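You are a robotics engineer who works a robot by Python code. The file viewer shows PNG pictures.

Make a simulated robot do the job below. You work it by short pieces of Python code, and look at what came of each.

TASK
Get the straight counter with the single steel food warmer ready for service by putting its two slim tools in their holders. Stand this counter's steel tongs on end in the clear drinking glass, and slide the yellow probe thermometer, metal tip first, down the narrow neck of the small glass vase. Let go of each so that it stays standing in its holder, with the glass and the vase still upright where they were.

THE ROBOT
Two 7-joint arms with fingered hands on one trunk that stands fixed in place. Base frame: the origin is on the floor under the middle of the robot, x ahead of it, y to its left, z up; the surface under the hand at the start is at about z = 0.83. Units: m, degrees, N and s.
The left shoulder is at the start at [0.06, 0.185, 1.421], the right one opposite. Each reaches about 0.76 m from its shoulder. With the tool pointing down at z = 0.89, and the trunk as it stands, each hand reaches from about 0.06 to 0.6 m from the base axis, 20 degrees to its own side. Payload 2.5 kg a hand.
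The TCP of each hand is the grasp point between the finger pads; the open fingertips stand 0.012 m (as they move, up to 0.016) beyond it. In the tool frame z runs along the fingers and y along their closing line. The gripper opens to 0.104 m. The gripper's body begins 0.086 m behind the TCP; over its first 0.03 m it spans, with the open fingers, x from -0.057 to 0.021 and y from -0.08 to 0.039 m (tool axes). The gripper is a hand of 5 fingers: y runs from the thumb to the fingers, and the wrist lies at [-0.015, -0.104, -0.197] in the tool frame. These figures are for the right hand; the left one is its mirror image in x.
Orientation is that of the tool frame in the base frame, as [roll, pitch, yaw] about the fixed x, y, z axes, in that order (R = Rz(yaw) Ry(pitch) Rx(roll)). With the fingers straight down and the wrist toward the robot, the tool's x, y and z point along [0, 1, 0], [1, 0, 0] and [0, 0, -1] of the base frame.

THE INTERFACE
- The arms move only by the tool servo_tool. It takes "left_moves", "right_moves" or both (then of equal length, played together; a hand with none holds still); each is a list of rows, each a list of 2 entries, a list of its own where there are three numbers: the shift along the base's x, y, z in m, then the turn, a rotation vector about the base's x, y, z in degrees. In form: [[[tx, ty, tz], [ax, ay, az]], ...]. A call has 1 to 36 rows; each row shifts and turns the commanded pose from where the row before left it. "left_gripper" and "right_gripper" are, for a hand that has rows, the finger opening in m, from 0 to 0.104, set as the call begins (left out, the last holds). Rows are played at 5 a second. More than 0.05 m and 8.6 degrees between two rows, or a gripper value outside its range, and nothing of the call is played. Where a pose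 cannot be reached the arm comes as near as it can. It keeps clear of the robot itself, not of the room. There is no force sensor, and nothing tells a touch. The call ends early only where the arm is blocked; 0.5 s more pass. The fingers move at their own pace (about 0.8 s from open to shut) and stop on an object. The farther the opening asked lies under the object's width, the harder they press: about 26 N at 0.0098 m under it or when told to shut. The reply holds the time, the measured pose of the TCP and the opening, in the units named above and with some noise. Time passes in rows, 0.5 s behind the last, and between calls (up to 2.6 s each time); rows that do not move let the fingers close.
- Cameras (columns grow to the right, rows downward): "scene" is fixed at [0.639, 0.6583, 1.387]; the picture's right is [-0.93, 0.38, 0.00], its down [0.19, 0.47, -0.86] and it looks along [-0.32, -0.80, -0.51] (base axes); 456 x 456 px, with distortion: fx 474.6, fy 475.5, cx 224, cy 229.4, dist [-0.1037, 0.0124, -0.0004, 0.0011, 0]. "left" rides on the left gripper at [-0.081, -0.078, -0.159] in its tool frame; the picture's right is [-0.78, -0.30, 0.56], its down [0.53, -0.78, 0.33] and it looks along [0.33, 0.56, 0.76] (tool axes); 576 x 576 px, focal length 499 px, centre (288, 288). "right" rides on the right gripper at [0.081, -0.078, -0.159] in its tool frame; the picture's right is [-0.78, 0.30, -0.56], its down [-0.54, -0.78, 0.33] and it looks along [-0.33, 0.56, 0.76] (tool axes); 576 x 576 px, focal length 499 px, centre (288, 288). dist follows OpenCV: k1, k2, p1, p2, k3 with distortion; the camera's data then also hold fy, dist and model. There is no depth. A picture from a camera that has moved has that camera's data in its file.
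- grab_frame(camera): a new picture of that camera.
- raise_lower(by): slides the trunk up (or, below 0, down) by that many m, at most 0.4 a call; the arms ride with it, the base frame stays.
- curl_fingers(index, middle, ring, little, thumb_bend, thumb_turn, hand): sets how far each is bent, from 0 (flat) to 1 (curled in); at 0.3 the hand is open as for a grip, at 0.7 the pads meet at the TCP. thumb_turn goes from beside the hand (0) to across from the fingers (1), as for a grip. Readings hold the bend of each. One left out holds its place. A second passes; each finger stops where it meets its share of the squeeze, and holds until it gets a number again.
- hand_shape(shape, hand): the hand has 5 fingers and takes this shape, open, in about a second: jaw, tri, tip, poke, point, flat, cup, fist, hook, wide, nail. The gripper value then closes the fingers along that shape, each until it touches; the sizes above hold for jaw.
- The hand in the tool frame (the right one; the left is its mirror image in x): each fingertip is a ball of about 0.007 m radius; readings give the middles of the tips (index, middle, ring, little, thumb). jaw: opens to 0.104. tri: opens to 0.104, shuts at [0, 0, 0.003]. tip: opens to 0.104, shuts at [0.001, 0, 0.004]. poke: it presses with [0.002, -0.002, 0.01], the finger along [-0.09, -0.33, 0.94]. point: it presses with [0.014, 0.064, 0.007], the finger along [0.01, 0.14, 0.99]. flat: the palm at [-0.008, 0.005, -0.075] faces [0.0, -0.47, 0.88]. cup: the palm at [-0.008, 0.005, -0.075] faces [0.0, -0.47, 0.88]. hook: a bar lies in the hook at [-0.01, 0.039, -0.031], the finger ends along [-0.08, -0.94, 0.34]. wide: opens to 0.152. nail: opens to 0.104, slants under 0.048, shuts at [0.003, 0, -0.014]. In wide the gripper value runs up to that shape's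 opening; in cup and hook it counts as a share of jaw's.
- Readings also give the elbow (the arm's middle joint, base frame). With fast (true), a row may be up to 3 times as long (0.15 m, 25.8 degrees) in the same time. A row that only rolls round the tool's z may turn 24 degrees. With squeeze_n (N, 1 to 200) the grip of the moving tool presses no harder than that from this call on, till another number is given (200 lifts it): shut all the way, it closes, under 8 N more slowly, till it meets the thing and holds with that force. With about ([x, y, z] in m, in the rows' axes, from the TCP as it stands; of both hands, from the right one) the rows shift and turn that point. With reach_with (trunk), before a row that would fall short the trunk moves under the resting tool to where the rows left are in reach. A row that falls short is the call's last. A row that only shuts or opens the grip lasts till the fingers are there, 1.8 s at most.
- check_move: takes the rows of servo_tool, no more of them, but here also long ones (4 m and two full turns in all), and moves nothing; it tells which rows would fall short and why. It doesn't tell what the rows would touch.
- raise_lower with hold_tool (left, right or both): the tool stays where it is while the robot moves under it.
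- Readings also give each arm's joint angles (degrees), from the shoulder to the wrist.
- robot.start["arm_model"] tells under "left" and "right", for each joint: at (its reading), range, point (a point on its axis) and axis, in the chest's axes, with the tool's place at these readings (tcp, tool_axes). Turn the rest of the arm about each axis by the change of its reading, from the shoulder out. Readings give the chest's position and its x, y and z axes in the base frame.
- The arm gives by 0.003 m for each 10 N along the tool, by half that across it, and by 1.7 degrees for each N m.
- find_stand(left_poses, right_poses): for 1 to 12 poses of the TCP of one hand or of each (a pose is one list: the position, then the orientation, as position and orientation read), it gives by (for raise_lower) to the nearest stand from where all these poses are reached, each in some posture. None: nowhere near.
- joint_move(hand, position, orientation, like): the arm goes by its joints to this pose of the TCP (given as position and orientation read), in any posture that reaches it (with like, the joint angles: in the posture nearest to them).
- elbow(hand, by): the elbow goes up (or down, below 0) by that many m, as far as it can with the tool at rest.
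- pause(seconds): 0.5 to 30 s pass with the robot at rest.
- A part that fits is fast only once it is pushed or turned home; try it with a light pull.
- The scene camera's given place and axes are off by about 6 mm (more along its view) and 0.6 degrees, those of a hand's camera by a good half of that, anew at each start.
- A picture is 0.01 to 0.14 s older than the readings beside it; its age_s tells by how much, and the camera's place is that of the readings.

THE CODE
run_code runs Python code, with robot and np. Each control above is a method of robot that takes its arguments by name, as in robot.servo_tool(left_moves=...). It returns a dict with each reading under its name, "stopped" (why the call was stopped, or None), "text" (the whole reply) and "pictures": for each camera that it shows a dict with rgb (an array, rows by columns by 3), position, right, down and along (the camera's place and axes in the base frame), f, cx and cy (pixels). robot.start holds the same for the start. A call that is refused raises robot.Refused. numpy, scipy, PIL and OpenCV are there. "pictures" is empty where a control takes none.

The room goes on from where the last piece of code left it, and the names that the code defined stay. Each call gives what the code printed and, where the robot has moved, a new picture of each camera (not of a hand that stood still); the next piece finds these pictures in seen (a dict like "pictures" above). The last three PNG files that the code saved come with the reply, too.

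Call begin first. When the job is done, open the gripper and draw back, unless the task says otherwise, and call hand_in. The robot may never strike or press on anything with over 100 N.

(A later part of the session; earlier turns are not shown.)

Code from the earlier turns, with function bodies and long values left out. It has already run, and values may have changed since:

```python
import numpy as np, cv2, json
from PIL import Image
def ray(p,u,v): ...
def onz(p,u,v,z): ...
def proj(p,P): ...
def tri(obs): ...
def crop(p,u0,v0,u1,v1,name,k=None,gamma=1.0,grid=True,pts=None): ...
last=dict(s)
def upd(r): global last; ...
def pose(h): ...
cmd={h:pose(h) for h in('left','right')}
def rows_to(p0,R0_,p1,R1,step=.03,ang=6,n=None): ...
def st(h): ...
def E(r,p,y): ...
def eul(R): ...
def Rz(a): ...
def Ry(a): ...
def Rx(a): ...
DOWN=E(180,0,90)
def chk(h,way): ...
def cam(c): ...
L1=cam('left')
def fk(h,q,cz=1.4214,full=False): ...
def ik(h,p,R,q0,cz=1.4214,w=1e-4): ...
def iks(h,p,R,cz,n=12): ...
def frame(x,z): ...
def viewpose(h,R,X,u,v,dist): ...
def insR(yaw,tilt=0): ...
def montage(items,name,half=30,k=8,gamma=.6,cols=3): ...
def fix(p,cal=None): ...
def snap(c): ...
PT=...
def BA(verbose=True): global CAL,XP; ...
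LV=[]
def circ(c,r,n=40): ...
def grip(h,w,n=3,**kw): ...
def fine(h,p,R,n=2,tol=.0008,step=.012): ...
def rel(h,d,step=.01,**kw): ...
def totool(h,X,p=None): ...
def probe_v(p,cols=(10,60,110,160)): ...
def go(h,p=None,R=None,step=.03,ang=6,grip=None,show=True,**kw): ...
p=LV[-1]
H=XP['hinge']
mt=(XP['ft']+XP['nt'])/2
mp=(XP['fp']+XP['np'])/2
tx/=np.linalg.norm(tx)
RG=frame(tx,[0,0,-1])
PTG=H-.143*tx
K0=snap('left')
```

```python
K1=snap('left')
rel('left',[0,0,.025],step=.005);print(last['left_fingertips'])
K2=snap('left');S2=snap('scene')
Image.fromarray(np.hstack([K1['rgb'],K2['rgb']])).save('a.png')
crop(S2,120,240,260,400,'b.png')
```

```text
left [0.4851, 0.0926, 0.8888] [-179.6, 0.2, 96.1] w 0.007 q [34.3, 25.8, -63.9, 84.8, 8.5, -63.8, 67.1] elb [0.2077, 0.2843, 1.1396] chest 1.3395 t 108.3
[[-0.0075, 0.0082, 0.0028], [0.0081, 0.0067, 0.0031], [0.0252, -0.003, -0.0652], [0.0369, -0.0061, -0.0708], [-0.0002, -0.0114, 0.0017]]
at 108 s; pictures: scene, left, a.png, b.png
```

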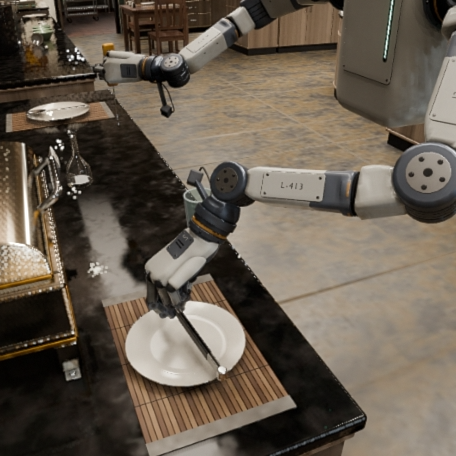

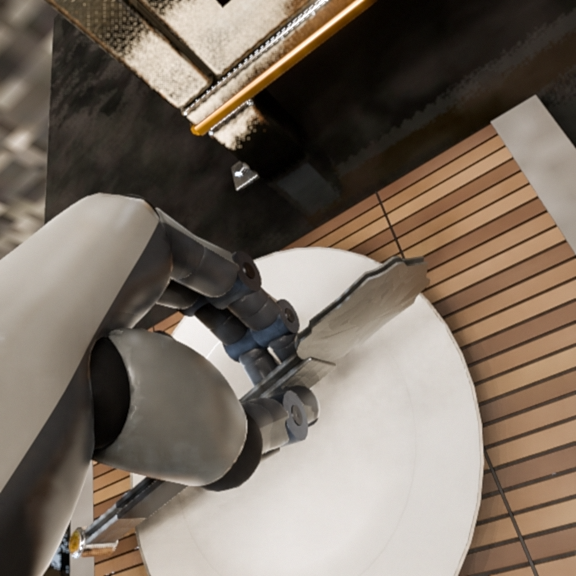

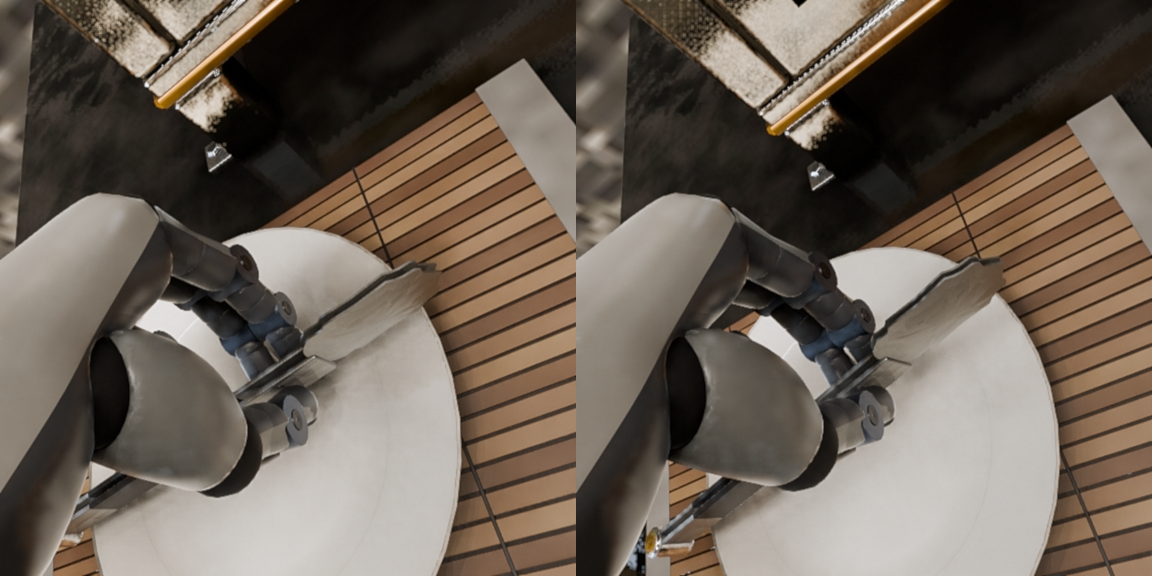

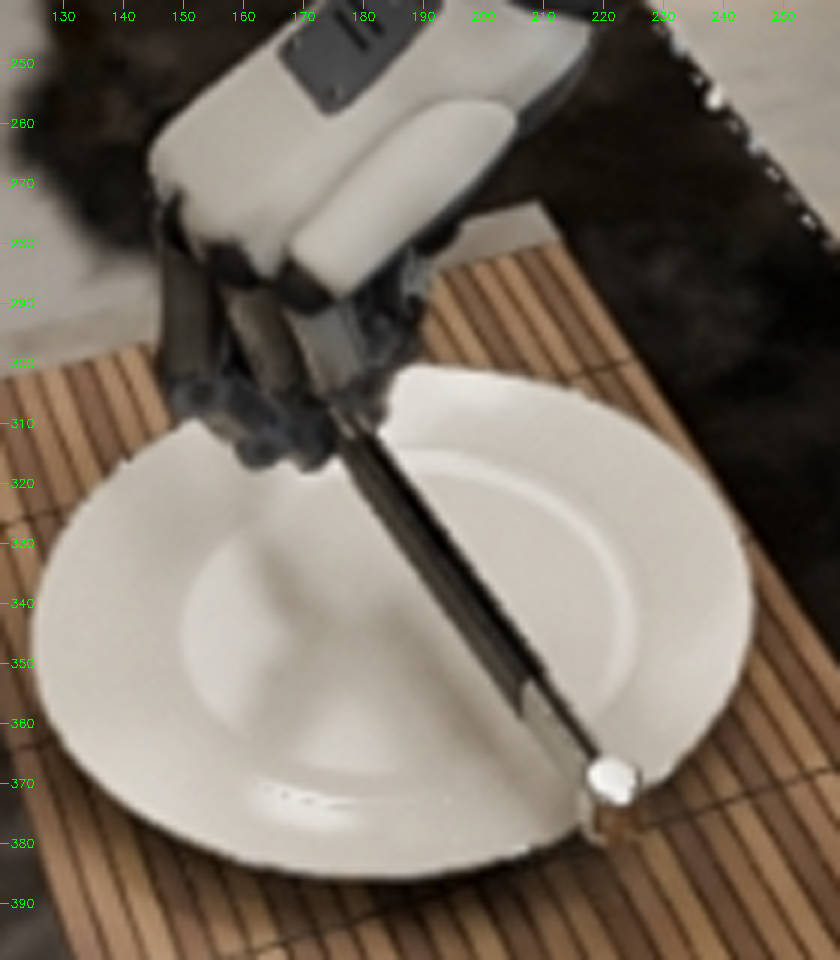

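```python
X,res=tri([(fix(K2),76,542),(fix(S2),221.5,369)]);print(X,res,totool('left',X,K2))
grip('left',0.0,n=3,squeeze_n=18)
rel('left',[0,0,.02],step=.005);print(last['left_fingertips'])
K3=snap('left');S3=snap('scene')
Image.fromarray(np.hstack([K2['rgb'],K3['rgb']])).save('a.png')
crop(S3,120,240,260,400,'b.png')
```

```text
[0.4618 0.2342 0.8722] [array([-0.2,  0.8]), array([-0.3,  0.1])] [ 0.1433 -0.008   0.0161]
left w 0.0041 bend [0.7, 0.7, 1.0, 1.0, 0.67, 1.0] 
 [[-0.0073, 0.0068, 0.0033], [0.0087, 0.0078, 0.0039], [0.0252, -0.003, -0.0652], [0.0369, -0.0061, -0.0708], [-0.0003, -0.0106, 0.0018]]
left [0.4861, 0.0927, 0.9077] [-179.6, 0.2, 96.1] w 0.0036 q [35.2, 27.0, -62.8, 88.5, 10.1, -67.1, 66.0] elb [0.2105, 0.2943, 1.1403] chest 1.3395 t 110.4
[[-0.009, 0.0074, 0.0025], [0.0087, 0.0078, 0.0039], [0.0252, -0.003, -0.0652], [0.0369, -0.0061, -0.0708], [-0.0003, -0.0106, 0.0018]]
at 110 s; pictures: scene, left, a.png, b.png
```

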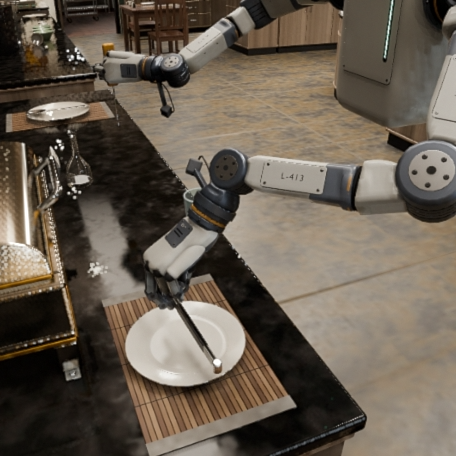

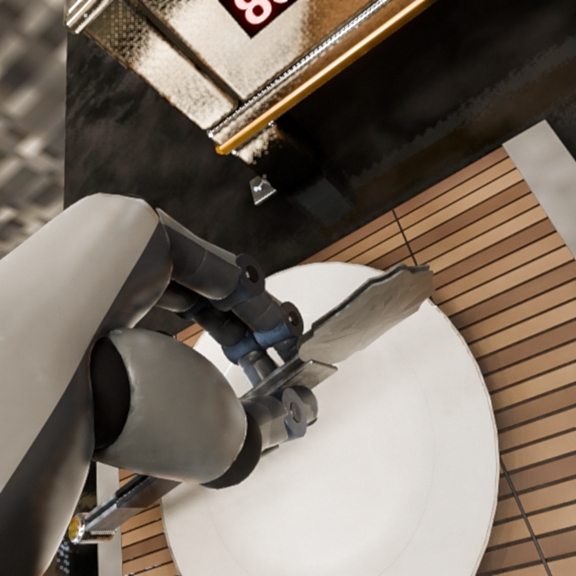

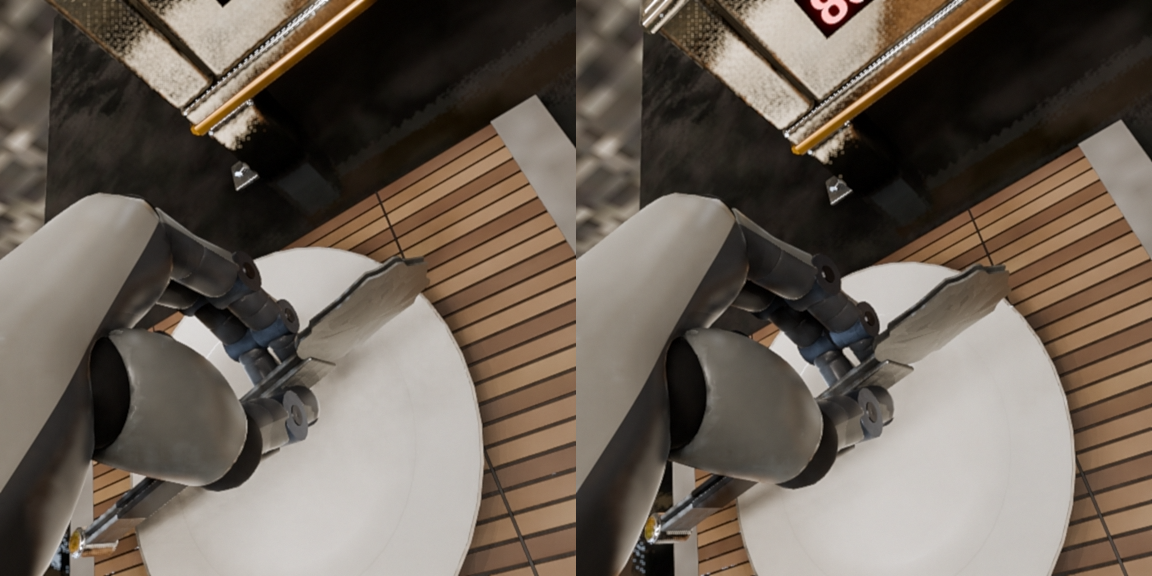

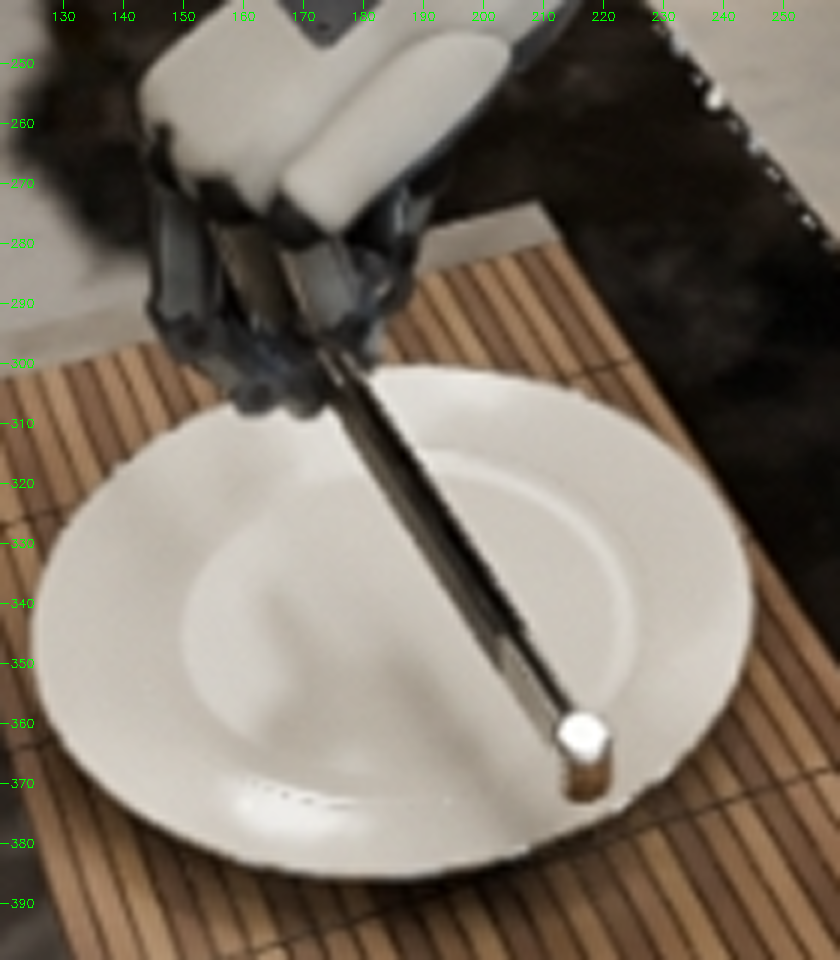

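```python
X,res=tri([(fix(K3),76,528),(fix(S3),216.5,361.5)]);print(X,res,totool('left',X,K3))
way=[([.48,.09,.96],RG),([.46,.09,1.04],Rx(-45)*DOWN),([.43,.06,1.11],insR(-90,5)),([.342,-.179,1.12],insR(-90,5)),([.342,-.179,.99],insR(-90,5)),([.342,-.21,.98],insR(-90,25))]
chk('left',way)
for p,R in way[:3]: go('left',p,R,step=.015,ang=4)
K4=snap('left');S4=snap('scene')
```

```text
[0.469  0.2356 0.8915] [array([ 0.1, -0.4]), array([ 0.1, -0. ])] [ 0.144  -0.0017  0.0157]
every row is in reach
left fingertips at the last pose, as now bent (base frame): [[0.352, -0.217, 0.984], [0.352, -0.21, 0.968], [0.341, -0.14, 0.983], [0.339, -0.13, 0.974], [0.335, -0.212, 0.977]]
left [0.4817, 0.0892, 0.9577] [180.0, -0.2, 96.1] w 0.0045 q [38.4, 29.0, -61.7, 97.9, 13.5, -76.4, 65.4] elb [0.2193, 0.3027, 1.1547] chest 1.3404 t 111.6
left [0.461, 0.0905, 1.0373] [180.0, 44.7, 90.1] w 0.0041 q [27.3, 54.2, -47.8, 106.7, 59.7, -30.8, 53.8] elb [0.1505, 0.3959, 1.1943] chest 1.3402 t 114.5
left [0.4324, 0.0584, 1.108] [178.1, 84.9, 88.2] w 0.0035 q [3.1, 42.3, -23.7, 103.4, 125.7, -26.3, -0.9] elb [0.0885, 0.3629, 1.1362] chest 1.3407 t 116.9
at 117 s; pictures: scene, left
```

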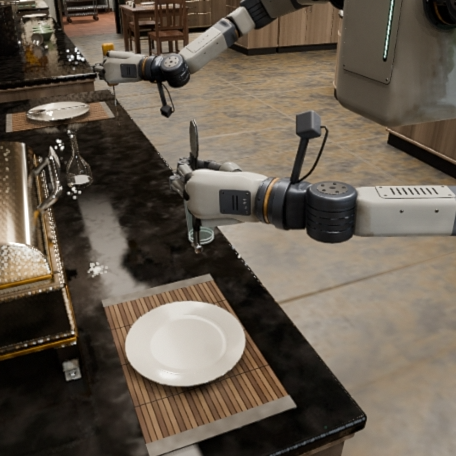

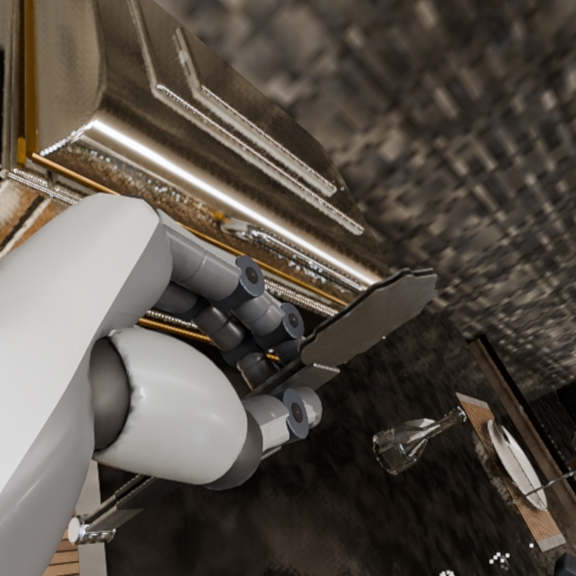

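```python
HT=np.array([.143,-.002,.023])
GC=np.array([.3420,-.1788,0])
def tongs_pose(hinge,R): return np.array(hinge)-R.apply(HT)
R=insR(-90,8)
go('left',tongs_pose([GC[0],GC[1],.972],R),R,step=.02)
fine('left',tongs_pose([GC[0],GC[1],.972],R),R,n=1)
K5=snap('left');S5=snap('scene')
P,Rm=pose('left');hp=P+Rm.apply(HT)
crop(fix(S5),160,120,260,260,'a.png',pts=np.r_[[hp],circ([GC[0],GC[1],.934],.0345,16)])
crop(fix(K5),0,420,200,576,'b.png',pts=np.r_[[hp,P+Rm.apply(HT-[0,0,.01])],circ([GC[0],GC[1],.934],.0345,24)])
```

```text
left [0.3456, -0.1753, 1.117] [-178.2, 82.2, 91.7] w 0.0029 q [40.5, 25.0, -89.9, 113.7, 140.1, 36.5, -11.8] elb [0.224, 0.2813, 1.1479] chest 1.3399 t 119.9
left [0.3456, -0.176, 1.1148] [177.1, 81.8, 87.0] w 0.0029 q [40.5, 25.1, -90.0, 113.8, 139.6, 36.7, -12.1] elb [0.224, 0.2813, 1.1479] chest 1.3399 t 120.5
err [ 0.0016 -0.0001 -0.002 ] [ 0.1892 -0.4137 -0.1289]
at 121 s; pictures: scene, left, a.png, b.png
```

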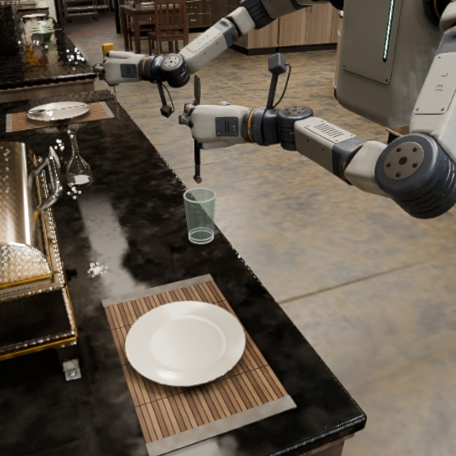

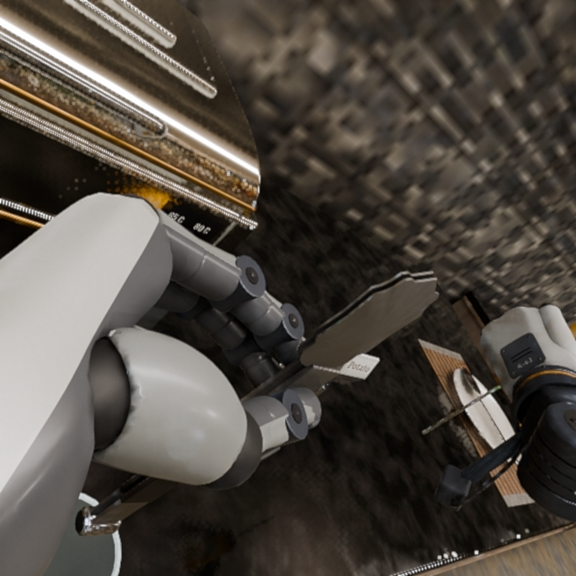

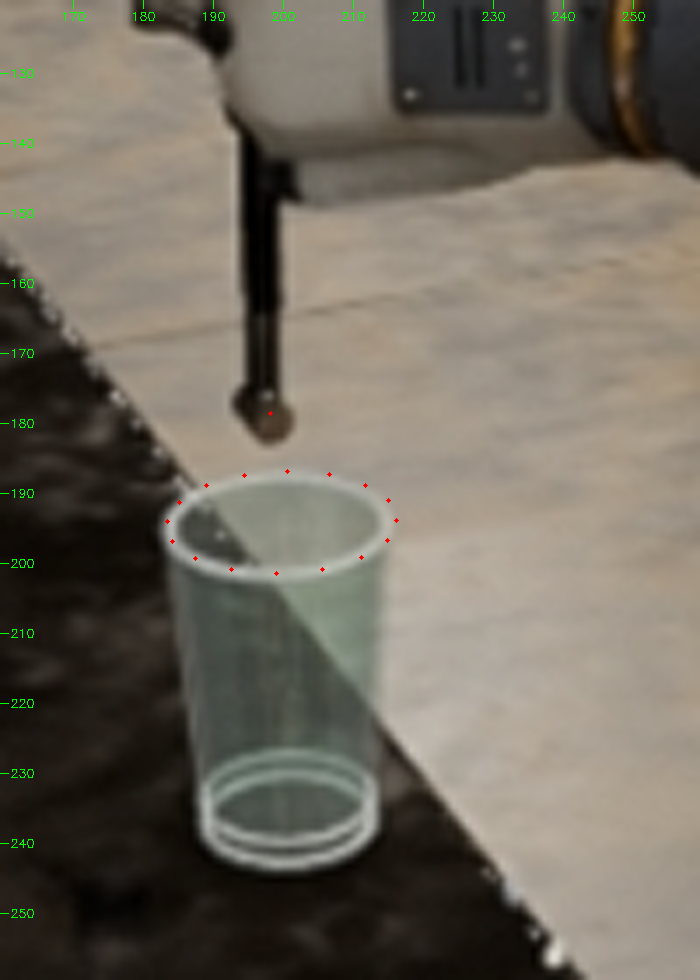

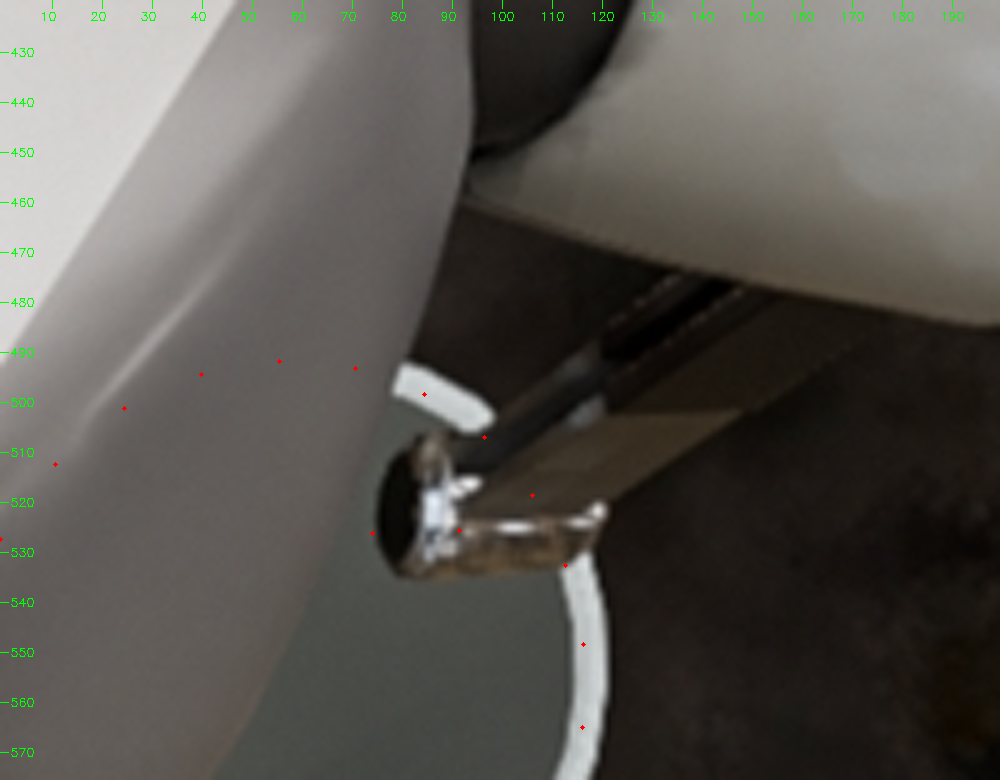

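```python
X,res=tri([(fix(K5),97,521),(fix(S5),196.8,178.7)]);print(X,res,totool('left',X,K5))
HT=np.array([.143,.0005,.024])
R=insR(-90,8);go('left',tongs_pose([GC[0],GC[1],.90],R),R,step=.012)
R=insR(-90,16);go('left',tongs_pose([GC[0],GC[1]+.005,.87],R),R,step=.008,ang=2)
R=insR(-90,23);go('left',tongs_pose([GC[0],GC[1]+.008,.858],R),R,step=.005,ang=2)
fine('left',tongs_pose([GC[0],GC[1]+.008,.857],R),R,n=1)
def showglass():
    global K6,S6
    K6=snap('left');S6=snap('scene')
    P,Rm=pose('left');hp=P+Rm.apply(HT);print('hinge',hp)
    crop(fix(S6),160,140,260,260,'a.png',pts=np.r_[[hp],circ([GC[0],GC[1],.934],.0345,16)])
    crop(fix(K6),0,376,260,576,'b.png',pts=np.r_[[hp],circ([GC[0],GC[1],.934],.0345,24),circ([GC[0],GC[1],.839],.025,24)])
showglass()
```

```text
[ 0.3467 -0.1821  0.9686] [array([-0.6,  0.8]), array([-0.2, -0.1])] [0.1438 0.0001 0.0269]
left [0.3439, -0.174, 1.0426] [-177.8, 82.2, 91.9] w 0.0029 q [28.2, 22.8, -85.2, 99.4, 115.6, 26.3, 3.9] elb [0.1822, 0.2712, 1.116] chest 1.3399 t 122.1
left [0.3421, -0.1889, 1.0116] [179.4, 74.2, 89.2] w 0.0029 q [32.0, 19.1, -90.5, 95.8, 127.4, 30.6, -8.2] elb [0.1968, 0.2556, 1.117] chest 1.3399 t 123.5
left [0.3428, -0.203, 0.9959] [179.9, 66.9, 89.7] w 0.0029 q [37.4, 15.0, -95.7, 94.7, 141.6, 36.7, -19.5] elb [0.2201, 0.2346, 1.1265] chest 1.3399 t 125.0
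left [0.3428, -0.2061, 0.9986] [-180.0, 67.0, 90.3] w 0.0028 q [37.3, 14.5, -95.7, 95.0, 142.1, 37.8, -20.0] elb [0.2215, 0.2339, 1.1293] chest 1.3399 t 125.9
err [ 0.0013 -0.0015  0.0006] [0.  0.  0.3]
hinge [ 0.3431 -0.1723  0.8576]
at 126 s; pictures: scene, left, a.png, b.png
```

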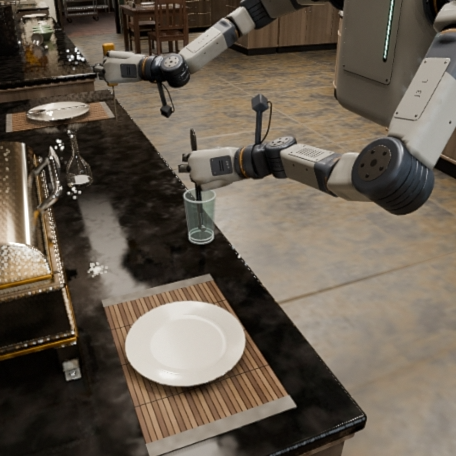

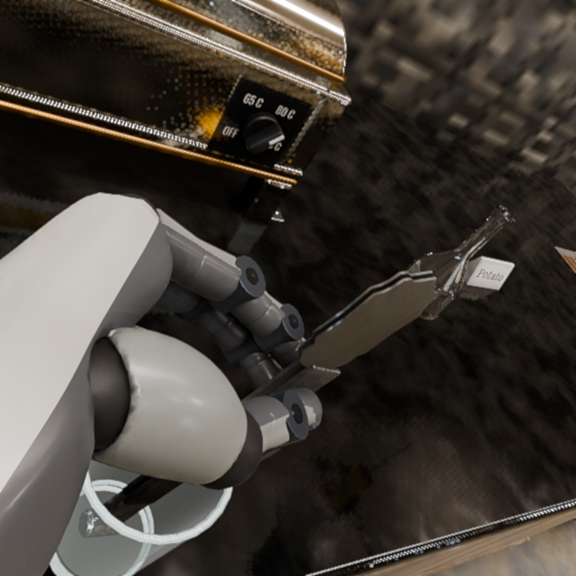

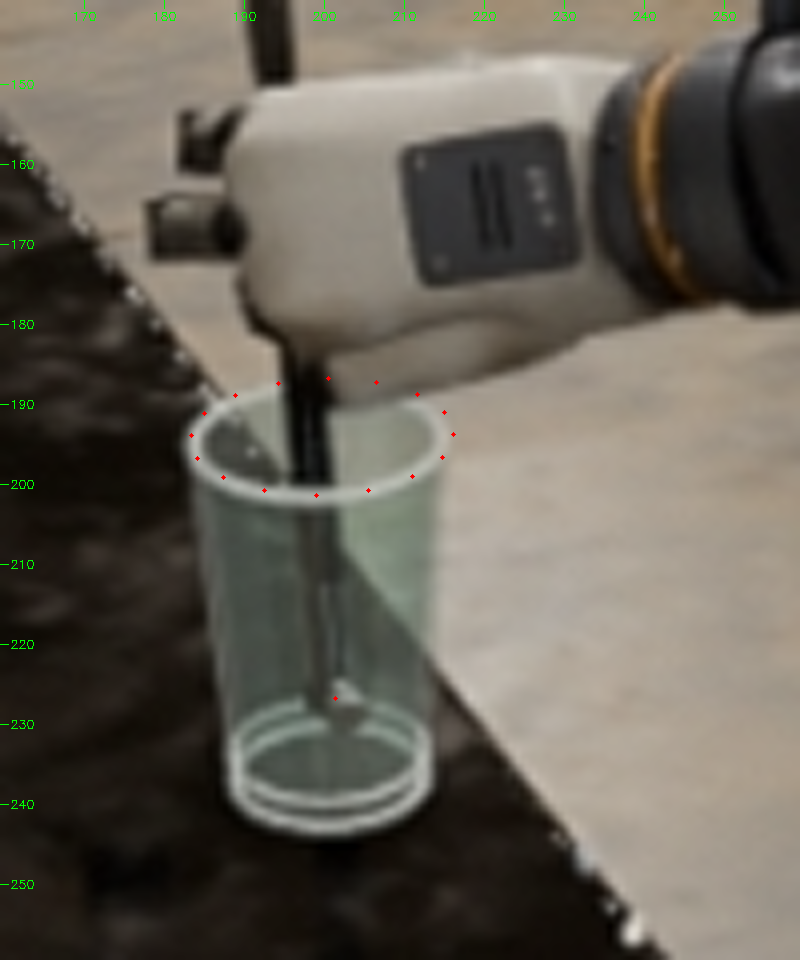

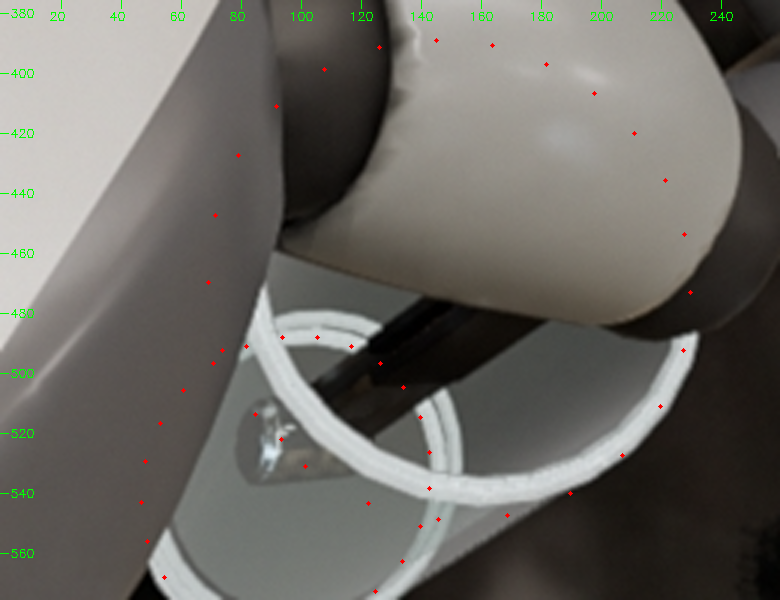

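```python
rel('left',[0,.002,-.008],step=.003)
for w in (.010,.018,.026,.034,.042):
    r=upd(robot.servo_tool(left_moves=[[[0,0,0],[0,0,0]]],left_gripper=w));print(last['left_gripper_width'])
showglass()
```

```text
left [0.3425, -0.2036, 0.9919] [-180.0, 67.0, 90.3] w 0.0028 q [36.2, 14.5, -95.4, 93.6, 140.0, 36.8, -18.7] elb [0.2151, 0.2358, 1.1213] chest 1.3399 t 127.0
0.0115
0.0206
0.025
0.0366
0.0395
hinge [ 0.343  -0.1696  0.8505]
at 133 s; pictures: scene, left, a.png, b.png
```

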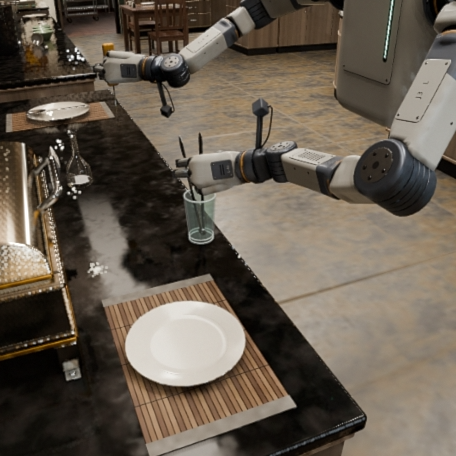

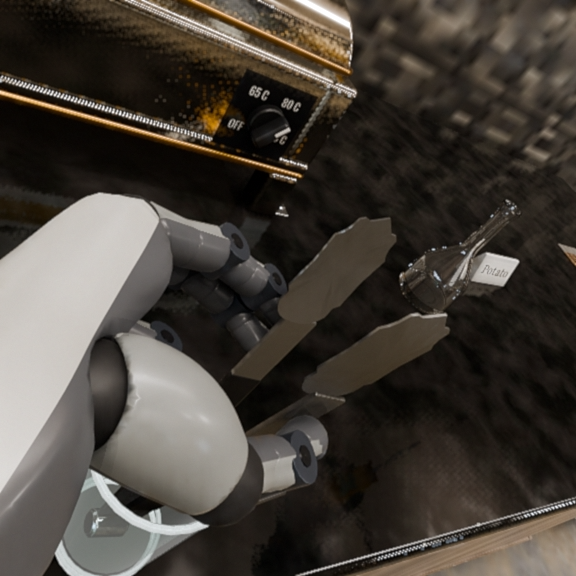

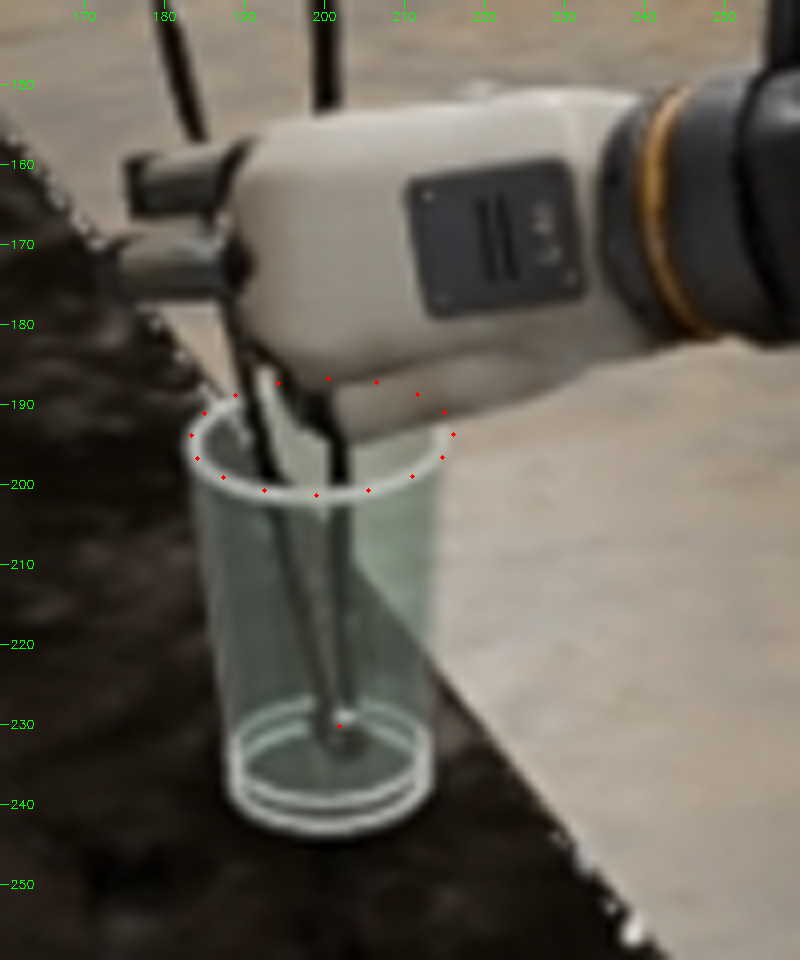

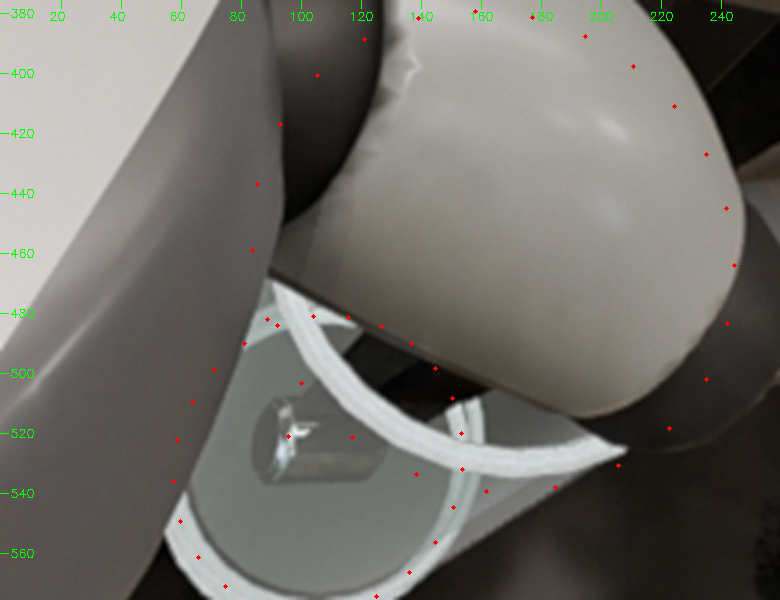

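```python
for w in (.048,.056,.07,.085):
    r=upd(robot.servo_tool(left_moves=[[[0,0,0],[0,0,0]]],left_gripper=w));print(last['left_gripper_width'])
upd(robot.pause(seconds=1))
showglass()
```

```text
0.0485
0.0543
0.0677
0.0841
hinge [ 0.3429 -0.1696  0.8506]
at 137 s; pictures: scene, left, a.png, b.png
```

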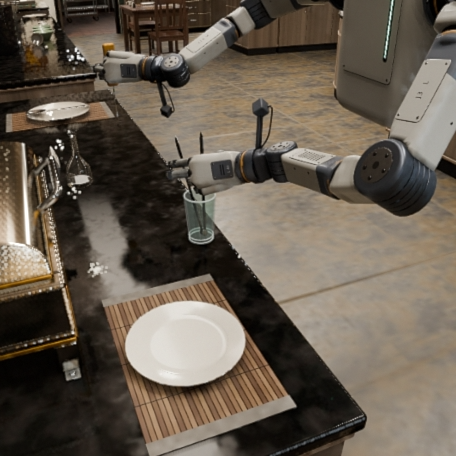

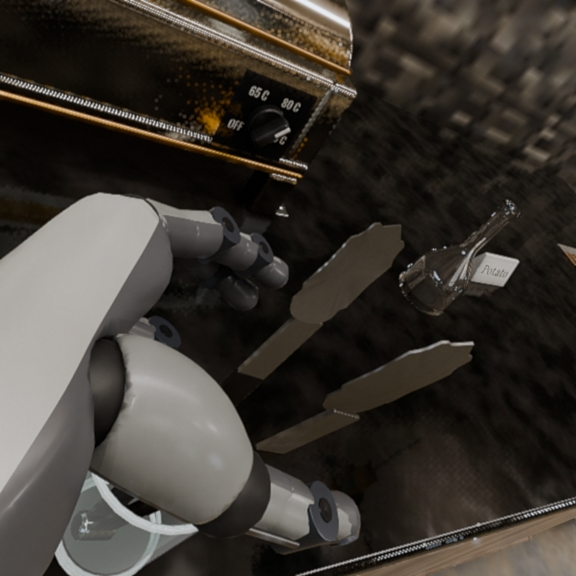

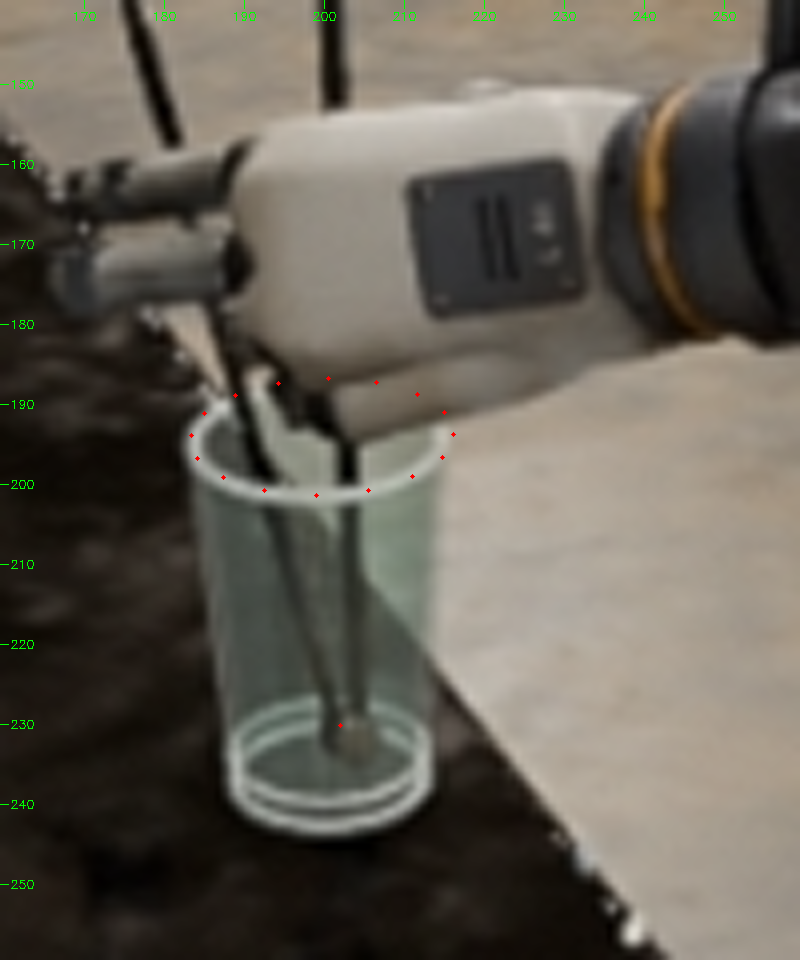

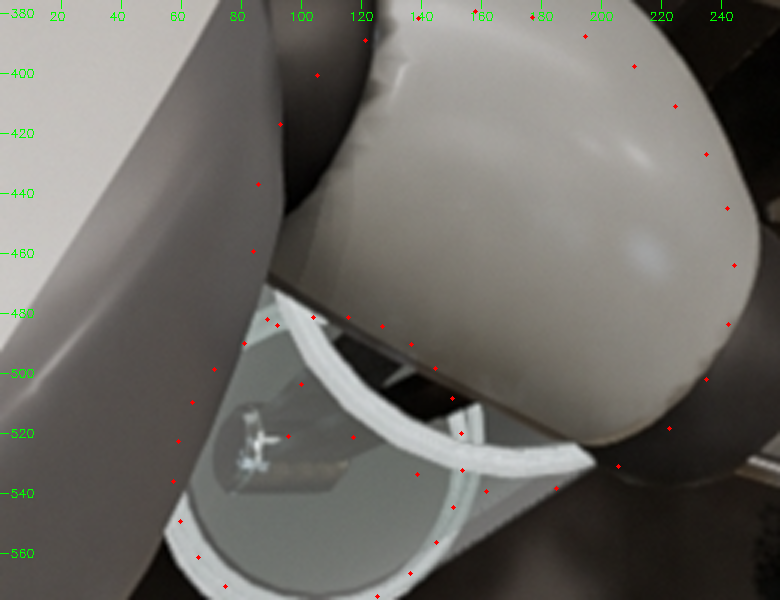

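```python
p,R=cmd['left']
go('left',p-R.apply([0,0,.05]),R,step=.01)
go('left',p-R.apply([0,0,.13])+[0,0,.02],R,step=.02)
K7=snap('left');S7=snap('scene')
crop(fix(S7),150,110,260,260,'a.png',pts=circ([GC[0],GC[1],.934],.0345,16))
```

```text
left [0.3425, -0.1573, 1.0107] [-180.0, 67.0, 90.3] w 0.0841 q [38.3, 24.8, -95.5, 104.7, 142.2, 37.0, -20.2] elb [0.2161, 0.2805, 1.1378] chest 1.3399 t 138.9
left [0.3412, -0.0841, 1.061] [-180.0, 67.0, 90.3] w 0.0841 q [44.2, 42.9, -95.5, 122.5, 147.8, 35.6, -21.9] elb [0.2079, 0.3549, 1.19] chest 1.338 t 140.4
at 140 s; pictures: scene, left, a.png
```

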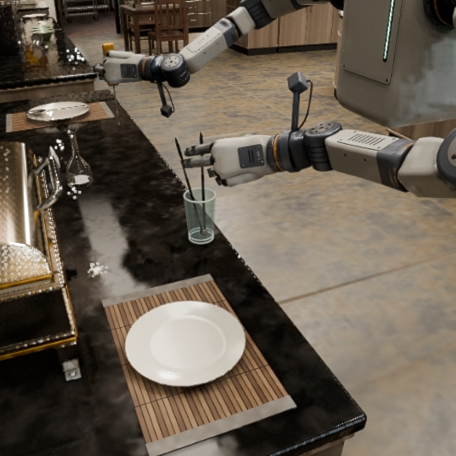

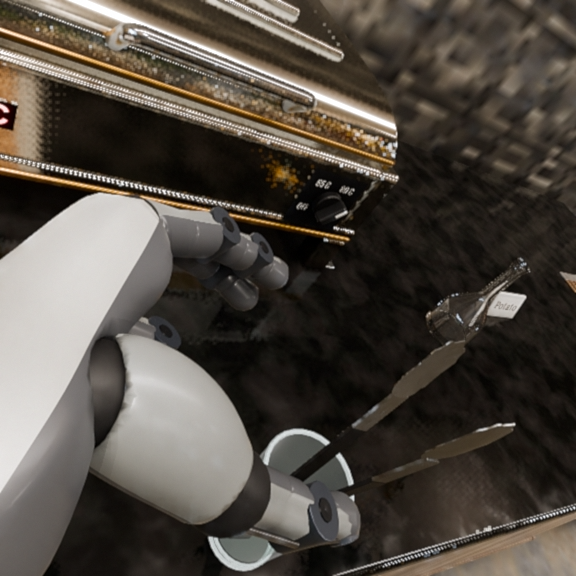

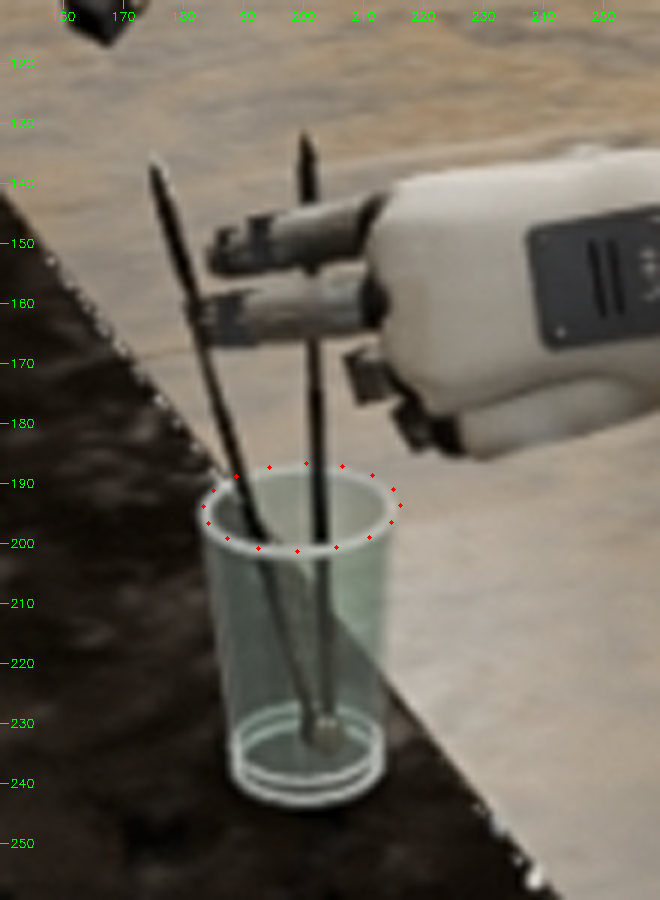

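```python
Rv=insR(-100,12)
chk('left',[([.42,-.05,1.14],insR(-95,15)),([.47,-.17,1.14],Rv)])
chk('right',[([.48,-.54,1.17],insR(-85,0)),([.49,-.49,1.17],insR(-55,0)),([.50,-.46,1.17],insR(-25,0))])
go('left',[.42,-.05,1.14],insR(-95,15),step=.02)
go('left',[.47,-.17,1.14],Rv,step=.02,grip=.03)
IH=[]
go('right',[.43,-.62,1.17],insR(-85,0),step=.02)
go('right',[.48,-.54,1.17],insR(-85,0),step=.02)
upd(robot.pause(seconds=.5));IH.append((snap('left'),snap('right')))
```

```text
every row is in reach
left fingertips at the last pose, as now bent (base frame): [[0.52, -0.184, 1.145], [0.52, -0.18, 1.128], [0.476, -0.109, 1.124], [0.476, -0.101, 1.115], [0.422, -0.163, 1.136]]
every row is in reach
right fingertips at the last pose, as now bent (base frame): [[0.508, -0.446, 1.162], [0.509, -0.445, 1.18], [0.438, -0.435, 1.196], [0.432, -0.435, 1.208], [0.491, -0.481, 1.171]]
left [0.4227, -0.0506, 1.1375] [-180.0, 74.8, 85.1] w 0.0841 q [60.1, 49.5, -91.5, 113.9, 145.2, 11.0, -0.1] elb [0.2255, 0.3762, 1.2418] chest 1.3384 t 141.9
left [0.4724, -0.1702, 1.1357] [179.7, 78.0, 79.9] w 0.0308 q [61.7, 22.3, -89.0, 87.2, 140.4, 5.0, 7.1] elb [0.286, 0.271, 1.2196] chest 1.3401 t 143.8
right [0.4282, -0.6192, 1.1695] [138.5, 89.8, 53.8] w 0.0225 q [0.1, 85.8, -29.1, 97.0, -25.0, -62.0, 32.3] elb [0.0764, -0.4551, 1.309] chest 1.34 t 144.8
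right [0.4787, -0.5366, 1.1716] [119.5, 89.9, 34.7] w 0.0225 q [16.2, 65.3, -30.1, 99.6, -28.4, -69.0, 7.9] elb [0.1144, -0.4275, 1.2281] chest 1.3401 t 146.4
at 147 s; pictures: scene, right, left
```

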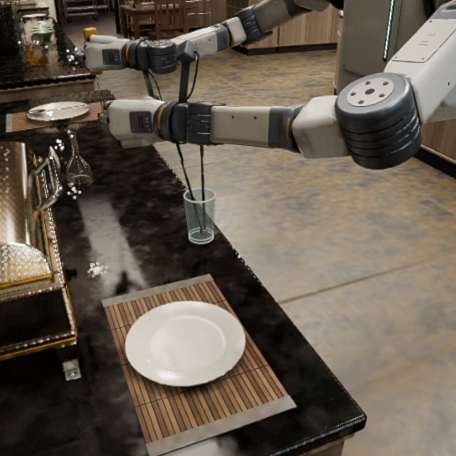

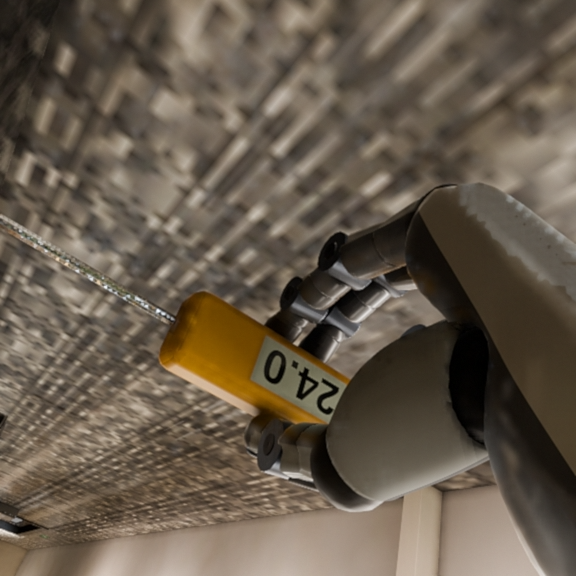

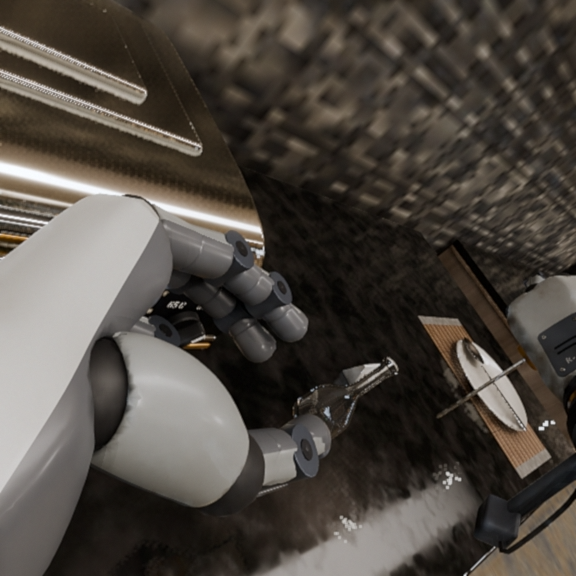

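```python
for p,R in [([.49,-.49,1.17],insR(-55,0)),([.50,-.46,1.17],insR(-25,0))]:
    go('right',p,R,step=.02,ang=4);upd(robot.pause(seconds=.5));IH.append((snap('left'),snap('right')))
TT=np.array([.156,-.002,.002])
def tipw(p,T=None): P,R=p['poses']['right'];return P+R.apply(TT if T is None else T)
montage([(fix(a),tipw(a)) for a,b in IH]+[(fix(a),XP['vm']) for a,b in IH],'a.png',half=25,k=8,gamma=.6)
Image.fromarray(np.hstack([b['rgb'][180:450,:360] for a,b in IH])).save('b.png')
```

```text
right [0.4886, -0.4877, 1.171] [93.0, 89.9, 38.0] w 0.0226 q [-2.8, 88.0, -29.8, 108.4, -44.0, -48.9, 41.8] elb [0.0752, -0.4532, 1.3195] chest 1.34 t 149.0
right [0.4983, -0.4575, 1.1687] [150.6, 89.6, 125.9] w 0.0227 q [-8.1, 96.2, -33.1, 94.2, -102.2, -42.6, 102.7] elb [0.0787, -0.4569, 1.3586] chest 1.3401 t 151.5
tile origin 410 385 k 8
tile origin 384 381 k 8
tile origin 361 375 k 8
tile origin 365 339 k 8
tile origin 365 339 k 8
tile origin 365 339 k 8
at 152 s; pictures: scene, right, a.png, b.png
```

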